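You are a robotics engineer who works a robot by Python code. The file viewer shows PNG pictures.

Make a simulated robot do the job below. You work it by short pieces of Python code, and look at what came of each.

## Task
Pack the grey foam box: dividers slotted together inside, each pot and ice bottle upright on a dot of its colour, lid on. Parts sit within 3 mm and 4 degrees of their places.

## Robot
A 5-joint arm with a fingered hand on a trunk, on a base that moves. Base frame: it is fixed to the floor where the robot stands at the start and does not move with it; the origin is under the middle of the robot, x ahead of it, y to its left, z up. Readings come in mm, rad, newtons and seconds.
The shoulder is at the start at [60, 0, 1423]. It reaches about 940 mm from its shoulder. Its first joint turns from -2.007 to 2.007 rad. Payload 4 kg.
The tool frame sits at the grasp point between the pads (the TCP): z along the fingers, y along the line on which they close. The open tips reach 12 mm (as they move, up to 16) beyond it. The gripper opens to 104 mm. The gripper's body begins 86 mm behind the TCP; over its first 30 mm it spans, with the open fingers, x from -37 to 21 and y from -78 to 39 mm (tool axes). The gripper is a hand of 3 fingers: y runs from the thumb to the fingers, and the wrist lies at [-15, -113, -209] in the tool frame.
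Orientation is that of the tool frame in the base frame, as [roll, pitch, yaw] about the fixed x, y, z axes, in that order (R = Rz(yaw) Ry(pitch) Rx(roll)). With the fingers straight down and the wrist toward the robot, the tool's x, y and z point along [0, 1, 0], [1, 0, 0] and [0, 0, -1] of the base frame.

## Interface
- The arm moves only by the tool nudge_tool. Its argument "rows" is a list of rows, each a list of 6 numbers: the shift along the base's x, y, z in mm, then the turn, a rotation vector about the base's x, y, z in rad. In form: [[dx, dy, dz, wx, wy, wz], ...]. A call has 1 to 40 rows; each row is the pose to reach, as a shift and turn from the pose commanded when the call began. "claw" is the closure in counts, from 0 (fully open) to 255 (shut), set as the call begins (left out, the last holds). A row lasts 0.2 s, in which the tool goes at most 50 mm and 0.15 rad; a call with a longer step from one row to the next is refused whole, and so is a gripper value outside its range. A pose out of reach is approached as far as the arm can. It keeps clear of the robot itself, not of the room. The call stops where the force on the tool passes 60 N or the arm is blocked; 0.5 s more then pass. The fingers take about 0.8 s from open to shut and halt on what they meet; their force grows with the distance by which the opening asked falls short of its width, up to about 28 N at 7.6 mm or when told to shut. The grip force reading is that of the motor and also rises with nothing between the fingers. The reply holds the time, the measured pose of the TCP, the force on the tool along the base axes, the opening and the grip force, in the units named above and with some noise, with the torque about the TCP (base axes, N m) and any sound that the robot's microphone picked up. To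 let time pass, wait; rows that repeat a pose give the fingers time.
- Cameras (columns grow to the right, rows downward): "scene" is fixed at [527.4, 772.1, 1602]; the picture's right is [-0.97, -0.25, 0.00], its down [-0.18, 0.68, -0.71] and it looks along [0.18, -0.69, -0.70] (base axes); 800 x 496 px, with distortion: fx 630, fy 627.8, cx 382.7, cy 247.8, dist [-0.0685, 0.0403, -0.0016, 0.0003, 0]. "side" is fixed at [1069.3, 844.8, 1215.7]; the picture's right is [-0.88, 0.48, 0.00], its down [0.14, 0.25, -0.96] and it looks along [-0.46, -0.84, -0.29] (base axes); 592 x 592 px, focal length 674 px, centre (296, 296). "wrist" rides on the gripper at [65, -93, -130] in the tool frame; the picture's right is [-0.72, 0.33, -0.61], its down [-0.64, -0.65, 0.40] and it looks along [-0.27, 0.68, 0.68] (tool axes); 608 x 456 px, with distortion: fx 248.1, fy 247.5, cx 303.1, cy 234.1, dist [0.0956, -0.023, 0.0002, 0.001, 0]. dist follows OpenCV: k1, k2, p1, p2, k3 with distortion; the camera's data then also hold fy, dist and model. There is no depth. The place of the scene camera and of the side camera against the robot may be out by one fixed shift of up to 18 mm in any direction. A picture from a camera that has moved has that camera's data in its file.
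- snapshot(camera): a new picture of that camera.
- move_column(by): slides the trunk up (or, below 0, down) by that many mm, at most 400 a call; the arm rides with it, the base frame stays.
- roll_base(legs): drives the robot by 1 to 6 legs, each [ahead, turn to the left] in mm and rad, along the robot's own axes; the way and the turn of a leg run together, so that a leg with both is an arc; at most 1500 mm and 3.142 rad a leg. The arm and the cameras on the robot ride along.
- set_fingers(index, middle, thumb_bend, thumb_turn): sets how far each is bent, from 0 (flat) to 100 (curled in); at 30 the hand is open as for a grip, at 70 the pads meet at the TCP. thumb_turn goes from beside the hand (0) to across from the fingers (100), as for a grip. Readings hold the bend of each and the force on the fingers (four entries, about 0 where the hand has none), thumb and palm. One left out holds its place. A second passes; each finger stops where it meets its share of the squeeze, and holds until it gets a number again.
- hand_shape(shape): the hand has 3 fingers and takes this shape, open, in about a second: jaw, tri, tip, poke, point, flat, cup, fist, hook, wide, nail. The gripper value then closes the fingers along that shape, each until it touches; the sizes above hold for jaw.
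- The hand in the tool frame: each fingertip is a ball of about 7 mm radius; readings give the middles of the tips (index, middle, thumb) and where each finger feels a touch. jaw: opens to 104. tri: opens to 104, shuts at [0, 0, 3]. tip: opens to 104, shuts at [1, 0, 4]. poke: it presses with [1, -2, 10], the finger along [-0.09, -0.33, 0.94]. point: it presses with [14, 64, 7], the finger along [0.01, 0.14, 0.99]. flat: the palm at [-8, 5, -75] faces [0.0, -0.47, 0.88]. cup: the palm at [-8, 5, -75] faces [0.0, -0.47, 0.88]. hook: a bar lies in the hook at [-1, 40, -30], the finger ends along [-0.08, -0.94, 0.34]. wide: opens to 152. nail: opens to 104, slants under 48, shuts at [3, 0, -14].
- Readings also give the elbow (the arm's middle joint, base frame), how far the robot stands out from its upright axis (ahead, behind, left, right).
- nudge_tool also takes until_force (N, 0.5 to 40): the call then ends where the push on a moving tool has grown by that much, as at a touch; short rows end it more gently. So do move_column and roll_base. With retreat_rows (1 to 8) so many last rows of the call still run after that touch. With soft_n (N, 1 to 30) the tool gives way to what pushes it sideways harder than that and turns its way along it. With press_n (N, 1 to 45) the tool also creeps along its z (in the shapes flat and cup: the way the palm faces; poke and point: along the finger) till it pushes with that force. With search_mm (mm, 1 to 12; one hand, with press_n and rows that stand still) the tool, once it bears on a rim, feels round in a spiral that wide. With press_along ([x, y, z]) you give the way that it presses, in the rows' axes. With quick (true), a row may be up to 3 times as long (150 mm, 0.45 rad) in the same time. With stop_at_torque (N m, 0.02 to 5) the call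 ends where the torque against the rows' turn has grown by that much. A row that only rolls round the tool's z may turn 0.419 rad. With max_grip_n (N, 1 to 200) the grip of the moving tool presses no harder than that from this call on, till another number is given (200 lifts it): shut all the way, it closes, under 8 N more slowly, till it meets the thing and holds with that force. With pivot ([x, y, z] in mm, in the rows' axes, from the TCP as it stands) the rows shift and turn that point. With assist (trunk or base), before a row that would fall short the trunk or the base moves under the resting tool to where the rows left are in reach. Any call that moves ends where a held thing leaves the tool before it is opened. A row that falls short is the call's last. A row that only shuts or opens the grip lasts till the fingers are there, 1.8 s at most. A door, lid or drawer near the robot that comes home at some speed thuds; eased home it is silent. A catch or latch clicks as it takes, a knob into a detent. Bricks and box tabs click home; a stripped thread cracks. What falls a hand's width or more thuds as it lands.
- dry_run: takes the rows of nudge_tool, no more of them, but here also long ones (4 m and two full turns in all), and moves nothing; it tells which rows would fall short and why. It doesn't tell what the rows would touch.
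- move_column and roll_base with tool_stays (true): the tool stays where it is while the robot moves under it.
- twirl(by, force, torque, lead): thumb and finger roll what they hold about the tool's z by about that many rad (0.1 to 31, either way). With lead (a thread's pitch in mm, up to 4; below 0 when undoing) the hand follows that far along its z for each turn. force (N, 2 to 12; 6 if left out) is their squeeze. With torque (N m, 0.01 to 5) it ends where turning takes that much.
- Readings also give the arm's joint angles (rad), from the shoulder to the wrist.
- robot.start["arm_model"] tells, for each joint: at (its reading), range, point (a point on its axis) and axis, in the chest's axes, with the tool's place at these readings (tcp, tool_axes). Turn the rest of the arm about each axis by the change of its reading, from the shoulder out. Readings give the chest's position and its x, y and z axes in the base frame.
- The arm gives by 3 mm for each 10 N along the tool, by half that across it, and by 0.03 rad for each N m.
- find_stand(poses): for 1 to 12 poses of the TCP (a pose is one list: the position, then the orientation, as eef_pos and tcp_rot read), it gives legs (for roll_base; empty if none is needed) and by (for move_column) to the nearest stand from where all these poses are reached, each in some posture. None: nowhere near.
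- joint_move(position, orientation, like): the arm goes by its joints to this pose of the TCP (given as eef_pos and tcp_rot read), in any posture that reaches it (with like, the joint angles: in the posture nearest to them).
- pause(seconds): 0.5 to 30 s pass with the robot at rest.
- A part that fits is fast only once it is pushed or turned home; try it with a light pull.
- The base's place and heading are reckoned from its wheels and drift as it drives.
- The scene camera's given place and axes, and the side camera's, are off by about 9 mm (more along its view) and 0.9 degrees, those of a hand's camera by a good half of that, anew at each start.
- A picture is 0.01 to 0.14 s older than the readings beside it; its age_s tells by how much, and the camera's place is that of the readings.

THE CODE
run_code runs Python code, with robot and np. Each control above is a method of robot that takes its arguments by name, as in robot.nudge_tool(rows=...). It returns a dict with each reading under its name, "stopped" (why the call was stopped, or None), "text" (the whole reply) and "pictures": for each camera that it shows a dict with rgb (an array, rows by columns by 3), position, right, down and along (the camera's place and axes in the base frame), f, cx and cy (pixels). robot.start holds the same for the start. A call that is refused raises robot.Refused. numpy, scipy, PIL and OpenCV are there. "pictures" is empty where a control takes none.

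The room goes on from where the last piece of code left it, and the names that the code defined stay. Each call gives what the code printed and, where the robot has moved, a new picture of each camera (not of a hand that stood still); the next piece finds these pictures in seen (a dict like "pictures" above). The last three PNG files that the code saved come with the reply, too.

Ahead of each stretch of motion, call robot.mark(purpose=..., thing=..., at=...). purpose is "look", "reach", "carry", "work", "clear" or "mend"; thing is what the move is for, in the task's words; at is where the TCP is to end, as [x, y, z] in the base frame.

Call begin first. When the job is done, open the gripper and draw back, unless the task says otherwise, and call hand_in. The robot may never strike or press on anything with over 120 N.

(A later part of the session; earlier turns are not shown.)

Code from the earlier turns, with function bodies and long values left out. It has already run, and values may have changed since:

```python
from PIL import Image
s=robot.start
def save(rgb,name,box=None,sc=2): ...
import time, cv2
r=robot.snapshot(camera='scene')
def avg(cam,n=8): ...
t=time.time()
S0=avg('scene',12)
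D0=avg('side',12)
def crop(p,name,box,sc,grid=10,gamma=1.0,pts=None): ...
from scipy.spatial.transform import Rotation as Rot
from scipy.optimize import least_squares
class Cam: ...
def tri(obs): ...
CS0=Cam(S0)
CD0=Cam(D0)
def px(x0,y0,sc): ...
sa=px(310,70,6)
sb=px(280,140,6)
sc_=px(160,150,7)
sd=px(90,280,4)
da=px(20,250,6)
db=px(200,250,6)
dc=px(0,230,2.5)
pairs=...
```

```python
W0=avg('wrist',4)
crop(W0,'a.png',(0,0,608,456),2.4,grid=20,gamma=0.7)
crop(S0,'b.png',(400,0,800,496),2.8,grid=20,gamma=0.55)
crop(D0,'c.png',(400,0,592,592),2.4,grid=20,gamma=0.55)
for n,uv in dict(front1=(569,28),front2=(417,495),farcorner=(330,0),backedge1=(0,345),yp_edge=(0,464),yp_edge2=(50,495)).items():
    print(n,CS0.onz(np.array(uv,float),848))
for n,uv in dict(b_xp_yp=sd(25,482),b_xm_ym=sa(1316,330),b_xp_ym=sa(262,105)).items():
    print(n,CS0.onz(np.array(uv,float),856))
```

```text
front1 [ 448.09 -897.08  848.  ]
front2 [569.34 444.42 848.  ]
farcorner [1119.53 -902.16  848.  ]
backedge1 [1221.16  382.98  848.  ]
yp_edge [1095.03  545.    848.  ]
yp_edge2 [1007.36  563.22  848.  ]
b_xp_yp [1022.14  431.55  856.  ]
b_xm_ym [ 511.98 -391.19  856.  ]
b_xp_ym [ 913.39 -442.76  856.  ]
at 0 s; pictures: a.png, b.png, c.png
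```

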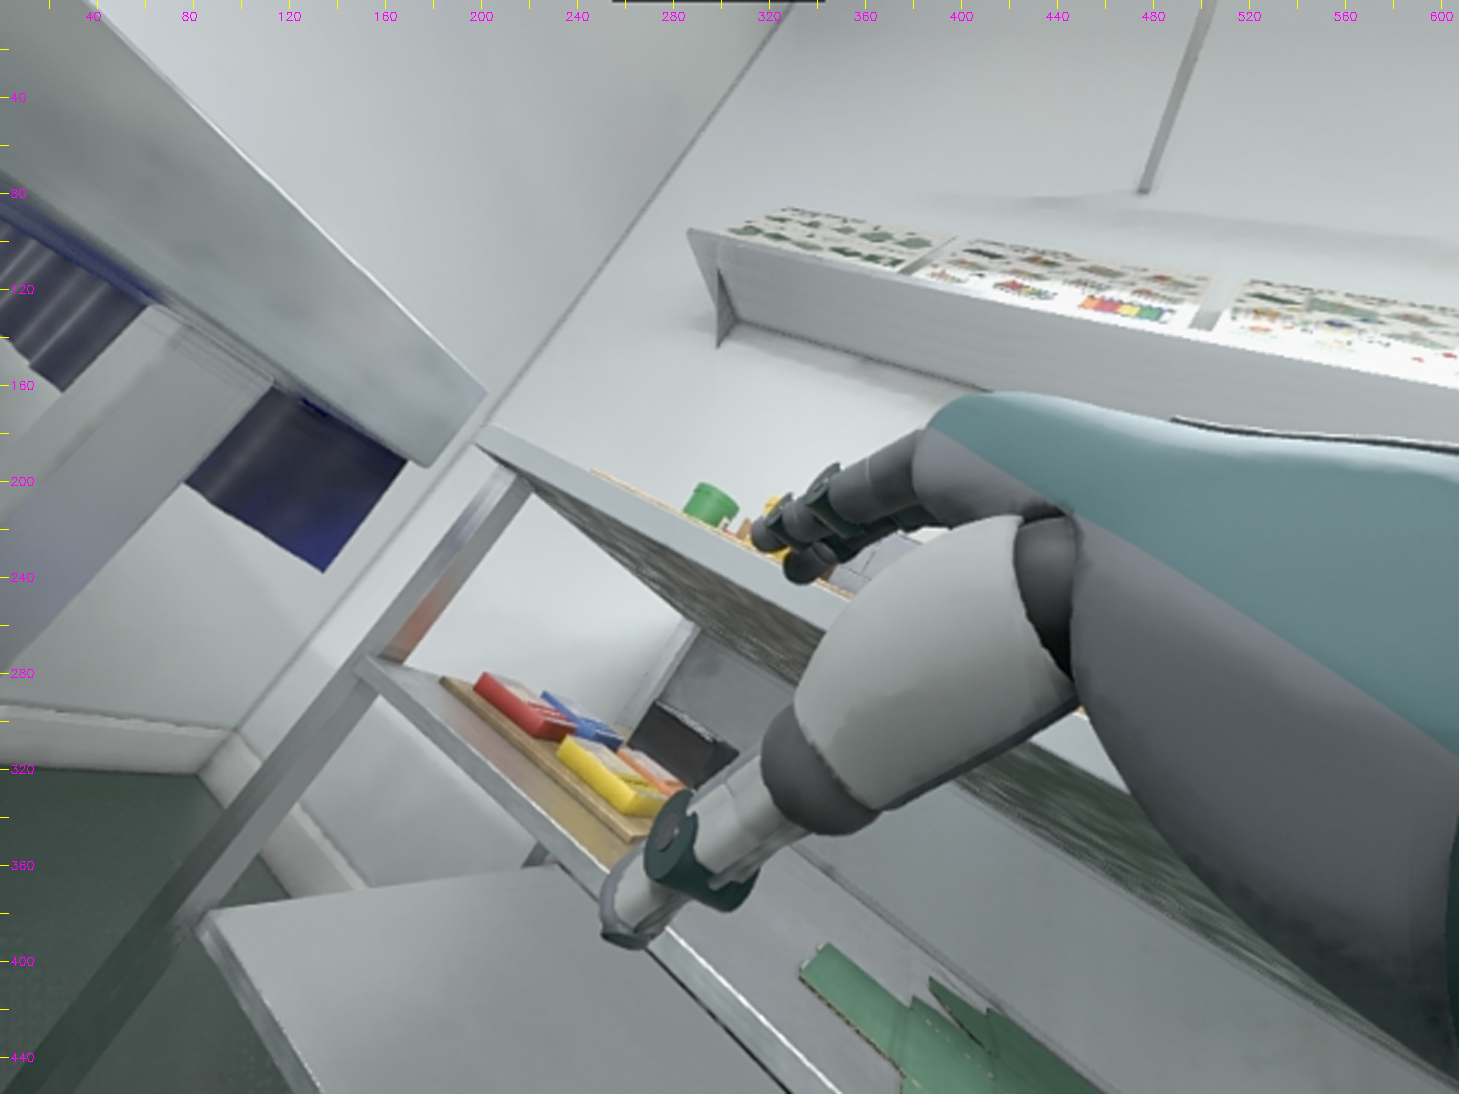

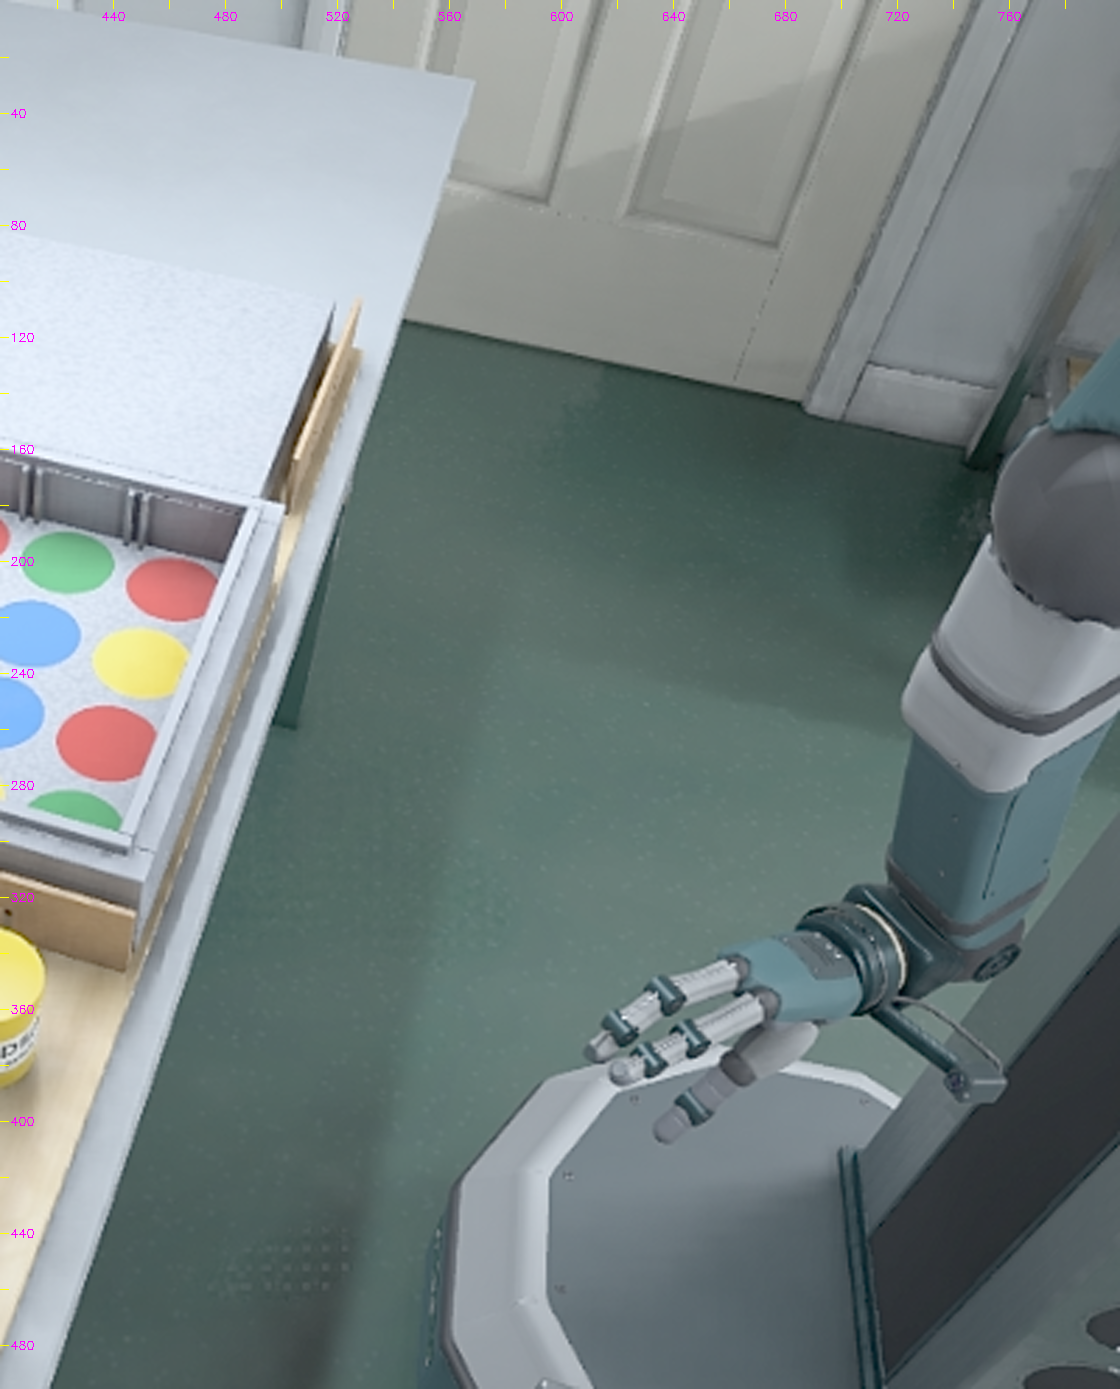

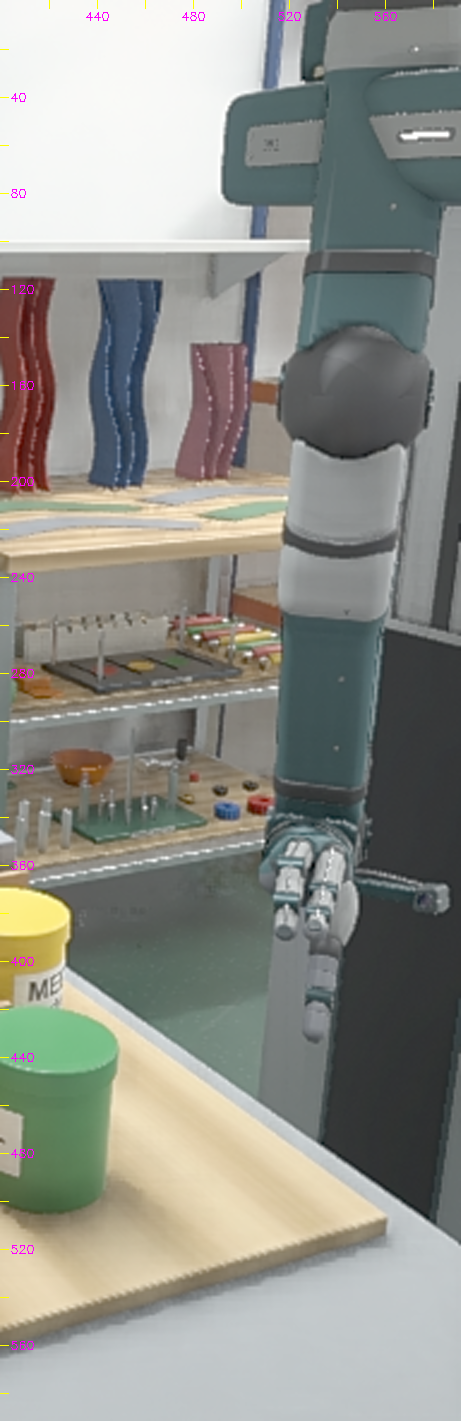

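```python
CW0=Cam(W0)
# shelf heights on the front-left leg
for n,uv in dict(top=(200,186),mid=(151,277),low=(82,388)).items():
    d=CW0.ray(np.array(uv,float)); t=(590-CW0.pos[0])/d[0]; print(n,CW0.pos+t*d)
sA=px(80,60,3)
pots0={ # scene top centre, side top centre
'R1':(sa(179,113),da(251,213)),
'B1':(sa(71,253),da(281,297)),
'Y1':(sA(666,249),da(346,412)),
'G1':(sc_(853,191),da(444,541)),
'G2':(sc_(699,372),da(473,658)),
'R2':(sc_(445,757),da(613,914)),
'Y2':(sd(650,126),da(1251,1003)),
'B2':(sd(982,140),db(702,812)),
'Y3':(sd(1220,272),db(1223,779)),
'R3':(sd(270,237),dc(365,637)),
'R4':(sd(481,446),dc(727,634)),
'G3':(sd(939,504),dc(1048,508)),
}
allp=dict(pairs);allp.update(pots0)
allp['L2_xp']=(sd(351,177),None)
allp['L1_yp']=(sc_(112,922),dc(196,548))
allp={k:v for k,v in allp.items() if v[1] is not None}
# fingertips as absolute reference
Rt=Rot.from_euler('xyz',s['tcp_rot']).as_matrix(); tips=np.array(s['fingertips'])@Rt.T+s['eef_pos']
print(CS0.proj(tips),CD0.proj(tips))
crop(S0,'a.png',(590,300,780,420),7,gamma=0.7,pts=CS0.proj(tips))
crop(D0,'b.png',(495,320,592,445),9,gamma=0.7,pts=CD0.proj(tips))
```

```text
top [590.   620.51 826.54]
mid [590.   569.89 599.  ]
low [590.   534.52 377.34]
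[[626.45 402.6 ]
 [618.12 394.19]
 [642.45 422.28]] [[542.64 385.93]
 [530.34 385.21]
 [540.96 427.19]]
at 0 s; pictures: a.png, b.png
```

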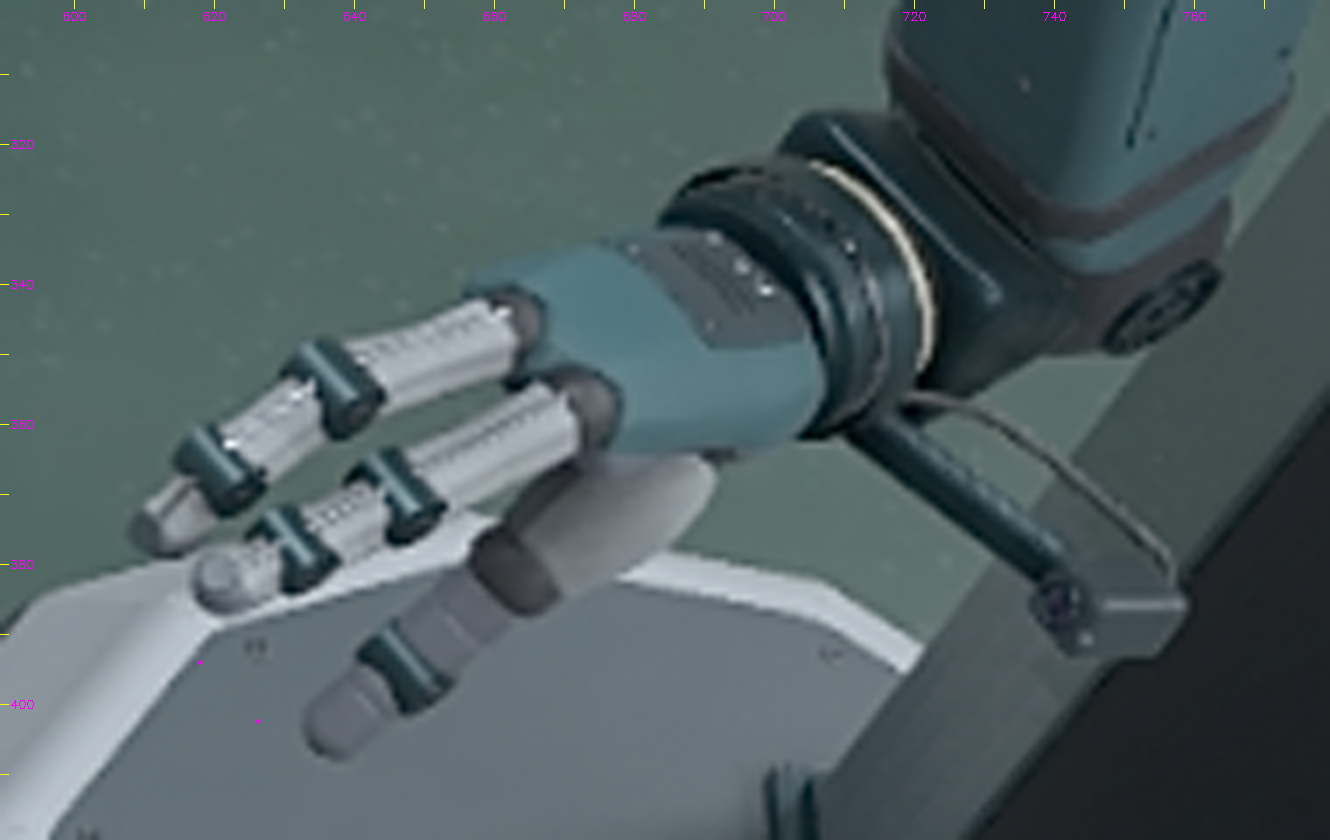

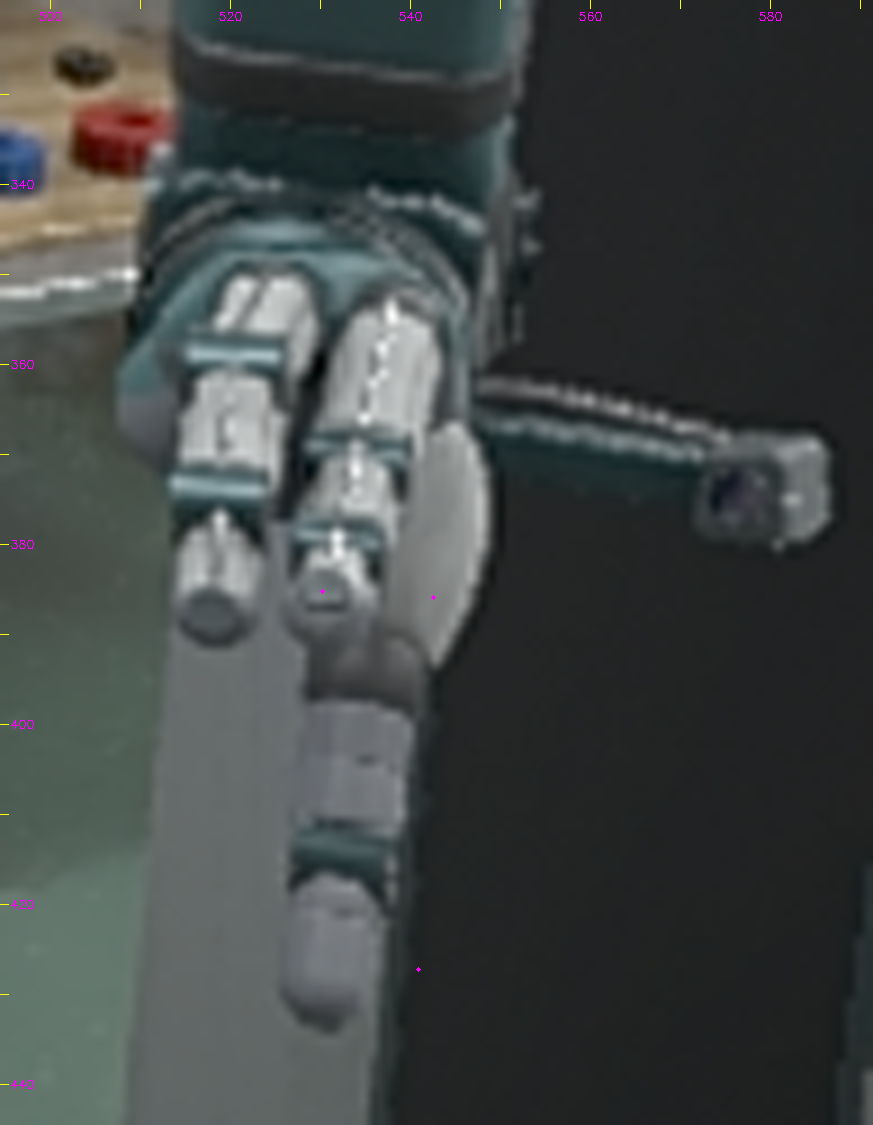

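```python
hs=px(590,300,7);hd=px(495,320,9)
ref=[(tips[0],hs(226,582),hd(330,603)),(tips[1],hs(162,526),hd(215,605)),(tips[2],hs(339,722),hd(323,988)),
     (Rt@np.array([65,-93,-130.])+s['eef_pos'],hs(1055,603),hd(732,497))]
names=list(allp)
X0=np.array([tri([(CS0,allp[k][0]),(CD0,allp[k][1])])[0] for k in names])
groups=[['box_sh_xp_yp','box_sh_xm_yp'],['lip_xp_yp','lip_xm_yp','lip_in_xm_ym','lip_in_xp_ym'],['dot_g','dot_b','dot_r','dot_y'],['lid_xp_ym','lid_xm_ym'],
 ['S3_ym','S1_xp','S1_xm','S2_ym','S2_yp','L1_ym','L2_xm','L1_yp'],['R1','Y1','G1','G2','R2','Y2','Y3','R3','R4','G3']]
def res(v):
    sh=v[12:15]
    cs=CS0.moved(v[0:3]+sh,v[3:6]);cd=CD0.moved(v[6:9]+sh,v[9:12]);X=v[15:].reshape(-1,3)
    r=[v[0:3]/6,v[6:9]/6,v[3:6]/0.01,v[9:12]/0.01,sh/8]
    r.append(((cs.proj(X)-np.array([allp[k][0] for k in names]))/0.4).ravel())
    r.append(((cd.proj(X)-np.array([allp[k][1] for k in names]))/0.4).ravel())
    for P_,a,b in ref: r+= [(cs.proj(P_)-a)/0.8,(cd.proj(P_)-b)/0.8]
    for g in groups:
        z=X[[names.index(k) for k in g],2]; r.append((z-z.mean())/0.3)
    return np.concatenate(r)
o=least_squares(res,np.r_[np.zeros(15),X0.ravel()],loss='soft_l1',x_scale=np.r_[[1]*3,[.001]*3,[1]*3,[.001]*3,[1]*3,[1]*X0.size])
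v=o.x;print(v[:15]*np.r_[[1]*3,[1000]*3,[1]*3,[1000]*3,[1]*3],o.cost)
CS=CS0.moved(v[0:3]+v[12:15],v[3:6]);CD=CD0.moved(v[6:9]+v[12:15],v[9:12]);XP=dict(zip(names,v[15:].reshape(-1,3)))
for k in names: print(k,XP[k],CS.proj(XP[k])-allp[k][0],CD.proj(XP[k])-allp[k][1])
for P_,a,b in ref: print(CS.proj(P_)-a,CD.proj(P_)-b)
CW0=Cam(W0)
for n,a,b in [('idxMCP',hs(580,408),hd(392,338)),('idxPIP',hs(400,497),hd(358,470)),('idxDIP',hs(293,548),hd(338,556)),('midMCP',hs(510,322),hd(275,305)),('midPIP',hs(335,388),hd(235,378)),('midDIP',hs(220,470),hd(220,508)),('thMCP',hs(515,570),hd(365,680)),('thIP',hs(405,668),hd(340,862))]:
    X,e=tri([(CS,a),(CD,b)]); print(n,(X-s['eef_pos'])@Rt,e)
d=CS.ray(np.array([557.,440]));print('base rim',CS.pos+d*(325-CS.pos[0])/d[0])
```

```text
[  1.31   0.4   -6.62  20.09   1.   -10.85  -5.69  -0.82   3.01  -0.78  -1.   -10.36  -6.55  -0.74  -3.38] 19.461421397192517
box_sh_xp_yp [798.2  209.21 916.79] [-0.01  0.17] [-0.05 -0.21]
box_sh_xm_yp [562.61 238.21 916.89] [ 0.03 -0.11] [0.03 0.2 ]
lip_xp_yp [784.79 199.86 924.7 ] [-0.01 -0.16] [0.06 0.18]
lip_xm_yp [572.68 223.27 924.61] [0.02 0.31] [-0.14 -0.37]
lip_in_xm_ym [549.84 -44.43 924.6 ] [-0.05  0.09] [-0.   -0.31]
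lip_in_xp_ym [746.05 -69.55 924.73] [0.26 0.23] [-0.24  0.07]
dot_g [652.14 -26.95 875.86] [-0.01 -0.1 ] [0.05 0.12]
dot_b [659.87  39.67 875.82] [-0.02  0.05] [-0.01 -0.09]
dot_r [585.   -18.47 875.84] [-0.01 -0.04] [0.02 0.04]
dot_y [592.74  48.24 875.84] [-0.08 -0.2 ] [0.14 0.12]
lid_xp_ym [ 820.37 -365.39  895.29] [0.03 0.17] [-0.07 -0.24]
lid_xm_ym [ 519.55 -324.36  895.35] [-0.08 -0.34] [0.18 0.47]
S3_ym [ 503.82 -316.99  905.65] [-0.24 -0.19] [ 0.29 -0.15]
S1_xp [758.72 225.86 905.82] [0.25 0.16] [-0.19  0.13]
S1_xm [563.78 249.67 905.76] [0.13 0.26] [-0.22 -0.04]
S2_ym [796.23 -44.6  905.71] [-0.2  -0.62] [0.26 0.24]
S2_yp [818.68 149.17 905.69] [-0.13 -0.19] [0.13 0.04]
L1_ym [930.82   7.12 905.66] [0.   0.27] [-0.07 -0.36]
L2_xm [662.75 361.57 905.68] [-0.16 -0.65] [0.31 0.1 ]
R1 [ 872.01 -267.98  918.88] [0.18 0.16] [-0.15  0.01]
B1 [ 881.33 -180.42  919.56] [0.05 0.08] [-0.05 -0.06]
Y1 [886.53 -80.52 918.8 ] [-0.13 -0.08] [ 0.09 -0.06]
G1 [887.59  18.54 918.86] [-0.03 -0.1 ] [0.05 0.1 ]
G2 [898.7   88.61 918.95] [ 0.2 -0. ] [-0.08  0.25]
R2 [906.01 215.26 918.84] [-0.05 -0.1 ] [0.05 0.04]
Y2 [826.06 298.62 918.91] [ 0.05 -0.12] [0.02 0.18]
B2 [714.23 277.76 919.57] [0. 0.] [-0. -0.]
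Y3 [623.91 310.71 918.89] [0.06 0.01] [-0.04  0.08]
R3 [930.72 373.55 918.77] [-0.05  0.21] [-0.05 -0.2 ]
R4 [829.52 428.95 918.77] [-0.14 -0.05] [ 0.07 -0.09]
G3 [686.61 413.55 918.79] [-0.07  0.  ] [ 0.03 -0.1 ]
L1_yp [961.3  265.41 905.79] [0.21 0.14] [-0.11  0.04]
[0.09 0.24] [-0.41  0.07]
[ 0.89 -0.03] [ 0.08 -0.82]
[0.16 0.05] [-0.75 -1.45]
[-1.3   1.58] [0.23 0.98]
idxMCP [ 10.99  24.46 -77.9 ] [array([0. , 0.1]), array([-0.1, -0. ])]
idxPIP [  8.61  41.59 -36.68] [array([0., 0.]), array([-0., -0.])]
idxDIP [  6.98  50.75 -12.58] [array([0.1, 0.3]), array([-0.2, -0.2])]
midMCP [ -9.09  31.63 -79.23] [array([0.2, 0.7]), array([-0.6, -0.4])]
midPIP [-10.67  59.74 -41.37] [array([0. , 0.1]), array([-0.1, -0. ])]
midDIP [-10.87  63.14 -12.02] [array([0.1, 0.2]), array([-0.2, -0.1])]
thMCP [  5.08 -39.38 -48.86] [array([0.1, 0.3]), array([-0.3, -0.2])]
thIP [  2.5  -50.17 -16.73] [array([0.1, 0.2]), array([-0.2, -0.1])]
base rim [325.    97.26 392.38]
at 0 s; pictures: none, as the robot has not moved
```

```python
from scipy.ndimage import map_coordinates, gaussian_filter
def Rz(a): return np.array([[np.cos(a),-np.sin(a),0],[np.sin(a),np.cos(a),0],[0,0,1.]])
def Rv(v): return Rot.from_rotvec(v).as_matrix()
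e=XP['box_sh_xp_yp']-XP['box_sh_xm_yp']; yaw0=np.arctan2(e[1],e[0])
ctr=XP['dot_b']+ (XP['dot_b']-XP['dot_g'])/2; 
zb=tri([(CS,sb(103,928)),(CD,dc(520,447))])[0]; 
print('board z',tri([(CS,sd(1068,482)),(CD,dc(1240,0))])[0][2] if 0 else '', tri([(CS,sc_(160,1070)),(CD,dc(208,663))]), tri([(CS,sb(232,1012)),(CD,db(362,1062))]))
OB=np.array([ctr[0],ctr[1],859.]); RB=Rz(yaw0); print(np.degrees(yaw0),OB)
toB=lambda X:(np.asarray(X)-OB)@RB
for k in names: print(k,toB(XP[k]))
print('L2_xp',toB(CS.onz(sd(351,177),905.7)),'S3_yp',toB(CS.onz(sa(1177,561),905.7)),'lid_xp_yp',toB(CS.onz(sa(127,423),895.3)))
for n,uv in dict(b_xp_yp=sd(25,482),b_xm_ym=sa(1316,330),b_xp_ym=sa(262,105)).items(): print(n,toB(CS.onz(uv,859)))
print(toB(CD.onz(dc(1403,693),859)))
for n,uv in dict(front1=(569,28),front2=(417,495),yp_edge=(0,464)).items(): print(n,toB(CS.onz(np.array(uv,float),851)))
```

```text
board z  (array([961.68, 267.22, 859.04]), [array([0.1, 0.1]), array([-0.2, -0.2])]) (array([758.72, 228.96, 859.97]), [array([0.1, 0.2]), array([-0.3, -0.2])])
-7.016636246279309 [663.73  72.99 859.  ]
box_sh_xp_yp [116.82 151.63  57.79]
box_sh_xm_yp [-120.55  151.63   57.89]
lip_xp_yp [104.65 140.71  65.7 ]
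lip_xm_yp [-108.73  138.03   65.61]
lip_in_xm_ym [ -98.69 -130.45   65.6 ]
lip_in_xp_ym [  99.11 -131.42   65.73]
dot_g [   0.7  -100.61   16.86]
dot_b [  0.23 -33.54  16.82]
dot_r [ -66.97 -100.39   16.84]
dot_y [-67.44 -33.23  16.84]
lid_xp_ym [ 209.02 -415.96   36.29]
lid_xm_ym [ -94.56 -411.99   36.35]
S3_ym [-111.08 -406.59   46.65]
S1_xp [ 75.6  163.33  46.82]
S1_xm [-120.79  163.15   46.76]
S2_ym [ 145.87 -100.52   46.71]
S2_yp [144.49  94.54  46.69]
L1_ym [273.13 -32.75  46.66]
L2_xm [-36.23 286.3   46.68]
R1 [ 248.37 -312.97   59.88]
B1 [ 246.93 -224.93   60.56]
Y1 [ 239.88 -125.14   59.8 ]
G1 [228.83 -26.7   59.86]
G2 [231.3   44.2   59.95]
R2 [223.08 170.8   59.84]
Y2 [133.55 243.77  59.91]
B2 [ 25.1  209.4   60.57]
Y3 [-68.56 231.08  59.89]
R3 [228.27 330.93  59.77]
R4 [121.06 373.55  59.77]
G3 [-18.89 340.81  59.79]
L1_yp [271.84 227.33  46.79]
L2_xp [225.86 292.34  46.7 ] S3_yp [-112.04 -213.01   46.7 ] lid_xp_yp [ 208.5  -178.93   36.3 ]
b_xp_yp [287.06 415.     0.  ]
b_xm_ym [-119.42 -412.73    0.  ]
b_xp_ym [ 265.25 -416.85    0.  ]
[-125.32  414.32    0.  ]
front1 [-127.49 -878.97   -8.  ]
front2 [-152.16  378.13   -8.  ]
yp_edge [347.05 532.29  -8.  ]
at 0 s; pictures: none, as the robot has not moved
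```

```python
POTS=['R1','B1','Y1','G1','G2','R2','Y2','B2','Y3','R3','R4','G3']
DIVS=['L1','L2','S1','S2','S3']
M=dict(hx=118.7,hy=151.8,zs=57.8,lx=106.5,ly=139.8,zl=65.7,ix=99.,iy=132.,zf=16.8,pitch=67.,rd=28.5,
       dt=4.,dh=46.8,LL=261.,LS=195.5,sw=6.,rp=26.5,rb=25.5,hp=59.9,hcap=10.,rB=26.,rBc=13.,hB=60.5,hBs=48.,
       lid_x=57.,lid_y=-296.,lid_z=0.,lid_a=np.pi/2-0.008,lid_rx=0.,lid_ry=0.,lid_hx=118.7,lid_hy=151.8,lid_h=36.3,
       gw=6.,ribw=3.5,ribd=4.,ribz=57.,bx0=-123.,bx1=287.,by0=-415.,by1=415.)
for k in POTS:
    q=toB(XP[k]); M[k+'_x'],M[k+'_y'],M[k+'_z']=q[0],q[1],0.
for k,(a,b) in dict(L1=((273.1,-32.8),(271.8,227.3)),L2=((-36.2,286.3),(225.9,292.3)),S1=((-120.8,163.2),(75.6,163.3)),S2=((145.9,-100.5),(144.5,94.5)),S3=((-111.1,-406.6),(-112,-213))).items():
    a=np.array(a);b=np.array(b);c=(a+b)/2
    M[k+'_x'],M[k+'_y'],M[k+'_z'],M[k+'_a'],M[k+'_rx'],M[k+'_ry']=c[0],c[1],0.,np.arctan2(*(b-a)[::-1]),0.,0.
def poseof(M,k): # bottom centre, rotation (x along the length)
    return np.array([M[k+'_x'],M[k+'_y'],M[k+'_z']]),Rz(M[k+'_a'])@Rv([M[k+'_rx'],0,0])@Rv([0,M[k+'_ry'],0])
def seg(a,b,n):
    a=np.array(a,float);b=np.array(b,float);t=(np.arange(n)+.5)/n
    d=(b-a)/np.linalg.norm(b-a); return a+t[:,None]*(b-a),np.tile(d,(n,1))
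def circ(c,r,n):
    t=np.arange(n)*2*np.pi/n
    return np.array(c)+r*np.c_[np.cos(t),np.sin(t),0*t],np.c_[-np.sin(t),np.cos(t),0*t]
def rect(x0,x1,y0,y1,z,n):
    c=[(x0,y0,z),(x1,y0,z),(x1,y1,z),(x0,y1,z)]
    return [seg(c[i],c[(i+1)%4],n) for i in range(4)]
def div_edges(M,k):
    L=(M['LL'] if k[0]=='L' else M['LS'])/2;t=M['dt']/2;h=M['dh'];p=M['pitch'];w=M['sw']/2;E=[]
    sl=[-p,0,p] if k[0]=='L' else [-p/2,p/2]
    cuts=[-L]+[v for c in sl for v in (c-w,c+w)]+[L]
    zc,zo=(h,0) if k[0]=='L' else (0,h)
    for y in (-t,t):
        for i in range(0,len(cuts),2): E.append(seg((cuts[i]+1,y,zc),(cuts[i+1]-1,y,zc),10))
        E.append(seg((-L+1,y,zo),(L-1,y,zo),36))
        for x in (-L,L): E.append(seg((x,y,2),(x,y,h-2),10))
        for x in cuts[1:-1]: E.append(seg((x,y,zc),(x,y,h/2),5))
    for x in (-L,L): E.append(seg((x,-t/2,h),(x,t/2,h),2))
    return E
def edges(M,k,cam=None):
    E=[]
    if k=='box':
        E+=rect(-M['hx'],M['hx'],-M['hy'],M['hy'],M['zs'],40)+rect(-M['hx'],M['hx'],-M['hy'],M['hy'],0,30)
        E+=rect(-M['lx'],M['lx'],-M['ly'],M['ly'],M['zl'],40)+rect(-M['ix'],M['ix'],-M['iy'],M['iy'],M['zl'],40)+rect(-M['ix'],M['ix'],-M['iy'],M['iy'],M['zf'],30)
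        for a in(-1,1):
            for b in(-1,1): E.append(seg((a*M['hx'],b*M['hy'],3),(a*M['hx'],b*M['hy'],M['zs']-3),10))
    elif k=='dots':
        for i in (-1,0,1):
            for j in (-1.5,-.5,.5,1.5): E.append(circ((i*M['pitch'],j*M['pitch'],M['zf']+.2),M['rd'],48))
    elif k=='board':
        E+=rect(M['bx0'],M['bx1'],M['by0'],M['by1'],0,60)
    elif k in POTS:
        c=np.array([M[k+'_x'],M[k+'_y'],M[k+'_z']]);Z=np.array([0,0,1.])
        if k[0]=='B':
            E+=[circ(c+Z*M['hB'],M['rBc'],24),circ(c,M['rB'],32)]; sil=[(M['rB'],4,M['hBs']-4,8)]
        else:
            E+=[circ(c+Z*M['hp'],M['rp'],48),circ(c,M['rb'],32)]; sil=[(M['rb'],4,M['hp']-M['hcap']-3,8),(M['rp'],M['hp']-M['hcap']+2,M['hp']-2,3)]
        d=cam.pos[:2]-c[:2];D=np.linalg.norm(d);a0=np.arctan2(d[1],d[0])
        for r,z0,z1,n in sil:
            for sg in(-1,1):
                a=a0+sg*np.arccos(min(r/D,.999));u=np.array([np.cos(a),np.sin(a),0])*r
                E.append(seg(c+u+Z*z0,c+u+Z*z1,n))
    else:
        o,R=poseof(M,k)
        if k=='lid':
            a,b=M['lid_hx'],M['lid_hy'];E=rect(-a,a,-b,b,M['lid_h'],40)+rect(-a,a,-b,b,0,30)
            for i in(-1,1):
                for j in(-1,1): E.append(seg((i*a,j*b,3),(i*a,j*b,M['lid_h']-3),8))
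        else: E=div_edges(M,k)
        E=[(p@R.T+o,t@R.T) for p,t in E]
    return np.vstack([e[0] for e in E]),np.vstack([e[1] for e in E])
def solids(M,skip=()):
    B=[];C=[];I=np.eye(3)
    def bx(x0,x1,y0,y1,z0,z1,n): B.append((np.array([x0+x1,y0+y1,z0+z1])/2,I,np.array([x1-x0,y1-y0,z1-z0])/2,n))
    for (ox,oy,z) in((M['hx'],M['hy'],M['zs']),(M['lx'],M['ly'],M['zl'])):
        bx(-ox,-M['ix'],-oy,oy,0,z,'box');bx(M['ix'],ox,-oy,oy,0,z,'box');bx(-ox,ox,-oy,-M['iy'],0,z,'box');bx(-ox,ox,M['iy'],oy,0,z,'box')
    bx(-M['hx'],M['hx'],-M['hy'],M['hy'],0,M['zf'],'box')
    bx(M['bx0'],M['bx1'],M['by0'],M['by1'],-8,0,'board')
    for k in DIVS+['lid']:
        if k in skip: continue
        o,R=poseof(M,k)
        hs_=np.array([M['lid_hx'],M['lid_hy'],M['lid_h']/2]) if k=='lid' else np.array([(M['LL'] if k[0]=='L' else M['LS'])/2,M['dt']/2,M['dh']/2])
        B.append((o+R[:,2]*hs_[2],R,hs_,k))
    for k in POTS:
        if k in skip: continue
        c=np.array([M[k+'_x'],M[k+'_y']]);z=M[k+'_z']
        if k[0]=='B': C+=[(c,M['rB'],z,z+M['hBs'],k),(c,M['rBc'],z,z+M['hB'],k)]
        else: C+=[(c,M['rb'],z,z+M['hp'],k),(c,M['rp'],z+M['hp']-M['hcap'],z+M['hp'],k)]
    return B,C
def visible(Pn,cam,sol,own,grow=1.5):
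    d=cam.pos-Pn;L=np.linalg.norm(d,axis=1);d=d/L[:,None];vis=np.ones(len(Pn),bool)
    ownset={'dots':('board',),'box':('box','board'),'board':('board',)}.get(own,(own,'board'))
    for c,R,h,n in sol[0]:
        g=-0.3 if (n in ownset or n=='box' and own=='dots' and h[2]<10) else grow
        if n=='box' and own not in('box','dots') and h[2]<10: g=-0.3
        o=(Pn-c)@R;dd=d@R;dd=np.where(abs(dd)<1e-9,1e-9,dd);t1=(-(h+g)-o)/dd;t2=((h+g)-o)/dd
        tn=np.minimum(t1,t2).max(1);tf=np.maximum(t1,t2).min(1);vis&=~((tf>np.maximum(tn,0))&(tn<L))
    for c,r,z0,z1,n in sol[1]:
        g=-0.3 if n==own else grow
        o=Pn[:,:2]-c;a=(d[:,:2]**2).sum(1);b=(o*d[:,:2]).sum(1);q=b*b-a*((o**2).sum(1)-(r+g)**2);sq=np.sqrt(np.maximum(q,0))
        ta=(z0-g-Pn[:,2])/d[:,2];tb=(z1+g-Pn[:,2])/d[:,2]
        tn=np.maximum((-b-sq)/a,np.minimum(ta,tb));tf=np.minimum((-b+sq)/a,np.maximum(ta,tb));vis&=~((q>0)&(tf>np.maximum(tn,0))&(tn<L))
    return vis
class View:
    def __init__(s,pic,cam,mask=None):
        s.rgb=np.asarray(pic['rgb'],float);s.cam=cam;s.mask=mask
        s.lin=gaussian_filter((s.rgb/255)**1.0*255,(0.5,0.5,0))
def vis_in(V,cam,Pn,sol,k):
    z=(Pn-cam.pos)@cam.R;uv=cam.proj(Pn);H,W=V.rgb.shape[:2]
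    ok=(z[:,2]>5)&(np.hypot(z[:,0],z[:,1])<1.7*z[:,2])&(uv[:,0]>3)&(uv[:,0]<W-4)&(uv[:,1]>5)&(uv[:,1]<H-4)&visible(Pn,cam,sol,k)
    if V.mask is not None:
        ii=np.where(ok)[0];ok[ii]&=~V.mask[uv[ii,1].round().astype(int),uv[ii,0].round().astype(int)]
    return ok,uv
def match(V,cam,M,k,sol,rng,thr=6):
    Pn,T=edges(M,k,cam);ok,uv=vis_in(V,cam,Pn,sol,k)
    t=cam.proj(Pn+T*.2)-uv;t/=np.linalg.norm(t,axis=1)[:,None]+1e-12;n=np.c_[-t[:,1],t[:,0]]
    ii=np.where(ok)[0]
    if len(ii)==0: return ii,np.zeros((0,2)),np.zeros((0,2))
    st=.25;ss=np.arange(-rng-.75,rng+.76,st);prof=0
    for o in(-1,0,1):
        Q=uv[ii,None]+n[ii,None]*ss[None,:,None]+t[ii,None]*o
        prof=prof+np.stack([map_coordinates(V.lin[...,c],[Q[...,1],Q[...,0]],order=1,mode='nearest') for c in range(3)],-1)/3
    g=np.linalg.norm(prof[:,4:]-prof[:,:-4],axis=-1);s2=ss[2:-2]
    pk=(g[:,1:-1]>=g[:,:-2])&(g[:,1:-1]>g[:,2:]);sc=np.where(pk,g[:,1:-1]*np.exp(-.5*(s2[1:-1]/rng)**2*2),0)
    j=sc.argmax(1)+1;a=np.arange(len(ii));good=(sc.max(1)>0)&(g[a,j]>thr)
    den=g[a,j-1]-2*g[a,j]+g[a,j+1];off=s2[j]+st*np.clip(.5*(g[a,j-1]-g[a,j+1])/np.where(den==0,-1,den),-1,1)
    return ii[good],(uv[ii]+n[ii]*off[:,None])[good],n[ii][good]
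def overlay(V,cam,M,keys,name,box=None,sc=3,gamma=.8,skip=()):
    sol=solids(M,skip);pts=[]
    for k in keys:
        Pn,T=edges(M,k,cam);ok,uv=vis_in(V,cam,Pn,sol,k);pts.append(uv[ok])
    H,W=V.rgb.shape[:2];crop(V.rgb,name,box or (0,0,W,H),sc,grid=20,gamma=gamma,pts=np.vstack(pts))
def fit(M,views,keys,free,camfree,rngs=(3,2,1.5,1.2),prior=None,extra=None,skip=(),verbose=True,camprior=None):
    M=dict(M);cams=[V.cam for V in views];M0=dict(M);base=list(cams);cv=np.zeros((len(camfree),6))
    scl=np.array([.005 if k.endswith(('_a','_rx','_ry')) else 1. for k in free]);csc=np.r_[1,1,1,.002,.002,.002]
    def unpack(x):
        m=dict(M);m.update(zip(free,x[:len(free)]*scl));c=list(base)
        for i,ci in enumerate(camfree):
            w=x[len(free)+6*i:len(free)+6*i+6]*csc;c[ci]=base[ci].moved(w[:3],w[3:])
        return m,c
    x=np.r_[np.array([M[k] for k in free])/scl,cv.ravel()]
    for rng in rngs:
        m,c=unpack(x);sol=solids(m,skip)
        obs=[(vi,k)+match(V,c[vi],m,k,sol,rng) for vi,V in enumerate(views) for k in keys];obs=[o for o in obs if len(o[2])]
        def f(x):
            m,c=unpack(x);r=[];cache={}
            for vi,k,ii,q,n in obs:
                if k in POTS: Pn=edges(m,k,c[vi])[0]
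                else:
                    if k not in cache: cache[k]=edges(m,k)[0]
                    Pn=cache[k]
                r.append(((c[vi].proj(Pn[ii])-q)*n).sum(1))
            r.append(np.array([(m[k]-M0[k])/(prior or {}).get(k,20*s_)*.3 for k,s_ in zip(free,scl)]))
            r.append(x[len(free):]*(0.005 if camprior is None else camprior))
            if extra: r.append(np.asarray(extra(m,c),float))
            return np.concatenate(r)
        for it in range(3):
            r0=f(x);J=np.stack([(f(x+np.eye(len(x))[i]*1e-2)-r0)/1e-2 for i in range(len(x))],1) if it==0 else J
            nobs=sum(len(o[2]) for o in obs);w=np.ones(len(r0));w[:nobs]=1/(1+(r0[:nobs]/(.3*rng))**2)
            A=J.T@(J*w[:,None]);x=x-np.linalg.solve(A+1e-9*np.eye(len(x)),J.T@(w*r0))
    r0=f(x)[:nobs];m,c=unpack(x);sd_=np.sqrt(np.diag(np.linalg.inv(A)))*.4
    if verbose: print('n',nobs,'med|r|',round(float(np.median(abs(r0))),3))
    fit.sd=dict(zip(free,sd_[:len(free)]*scl));fit.camsd=sd_[len(free):].reshape(-1,6)*csc;fit.obs=obs;fit.r=r0
    return m,c
def camB(c,OB,RB): return Cam(c.p,(c.pos-OB)@RB,RB.T@c.R)
VS=View(S0,camB(CS,OB,RB));VD=View(D0,camB(CD,OB,RB))
ALL=['box','dots','lid','board']+DIVS+POTS
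free=[k for k in M if not k.endswith(('_z','_rx','_ry')) and k not in('pitch','gw','ribw','ribd','ribz','hcap','hBs')]
t=time.time();M1,cams=fit(M,[VS,VD],ALL,free,[0,1],rngs=(2.5,1.5,1.2));print(time.time()-t)
print({k:round(float(M1[k]),3 if k.endswith('_a') else 1) for k in free})
VS.cam,VD.cam=cams
overlay(VS,VS.cam,M1,ALL,'a.png',(90,60,550,496),3.2);overlay(VD,VD.cam,M1,ALL,'b.png',(20,250,570,592),2.8)
```

```text
n 5287 med|r| 0.166
8.117708921432495
{'hx': 118.0, 'hy': 151.6, 'zs': 57.8, 'lx': 106.0, 'ly': 140.2, 'zl': 66.0, 'ix': 98.6, 'iy': 132.4, 'zf': 17.4, 'rd': 28.3, 'dt': 4.2, 'dh': 46.9, 'LL': 261.4, 'LS': 194.7, 'sw': 5.6, 'rp': 26.7, 'rb': 25.2, 'hp': 59.9, 'rB': 26.3, 'rBc': 13.6, 'hB': 60.0, 'lid_x': 53.5, 'lid_y': -294.1, 'lid_a': 1.57, 'lid_hx': 118.4, 'lid_hy': 151.4, 'lid_h': 38.2, 'bx0': -122.8, 'bx1': 285.9, 'by0': -415.2, 'by1': 410.9, 'R1_x': 244.1, 'R1_y': -310.7, 'B1_x': 243.1, 'B1_y': -225.1, 'Y1_x': 236.9, 'Y1_y': -123.5, 'G1_x': 226.7, 'G1_y': -26.0, 'G2_x': 229.4, 'G2_y': 44.4, 'R2_x': 222.4, 'R2_y': 170.3, 'Y2_x': 134.9, 'Y2_y': 242.7, 'B2_x': 27.0, 'B2_y': 207.5, 'Y3_x': -65.1, 'Y3_y': 230.0, 'R3_x': 229.1, 'R3_y': 329.0, 'R4_x': 123.6, 'R4_y': 371.2, 'G3_x': -14.5, 'G3_y': 339.3, 'L1_x': 270.6, 'L1_y': 96.7, 'L1_a': 1.571, 'L2_x': 96.6, 'L2_y': 287.0, 'L2_a': 0.009, 'S1_x': -20.4, 'S1_y': 163.4, 'S1_a': 0.0, 'S2_x': 144.3, 'S2_y': -2.6, 'S2_a': 1.571, 'S3_x': -112.5, 'S3_y': -310.1, 'S3_a': 1.563}
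at 0 s; pictures: a.png, b.png
```

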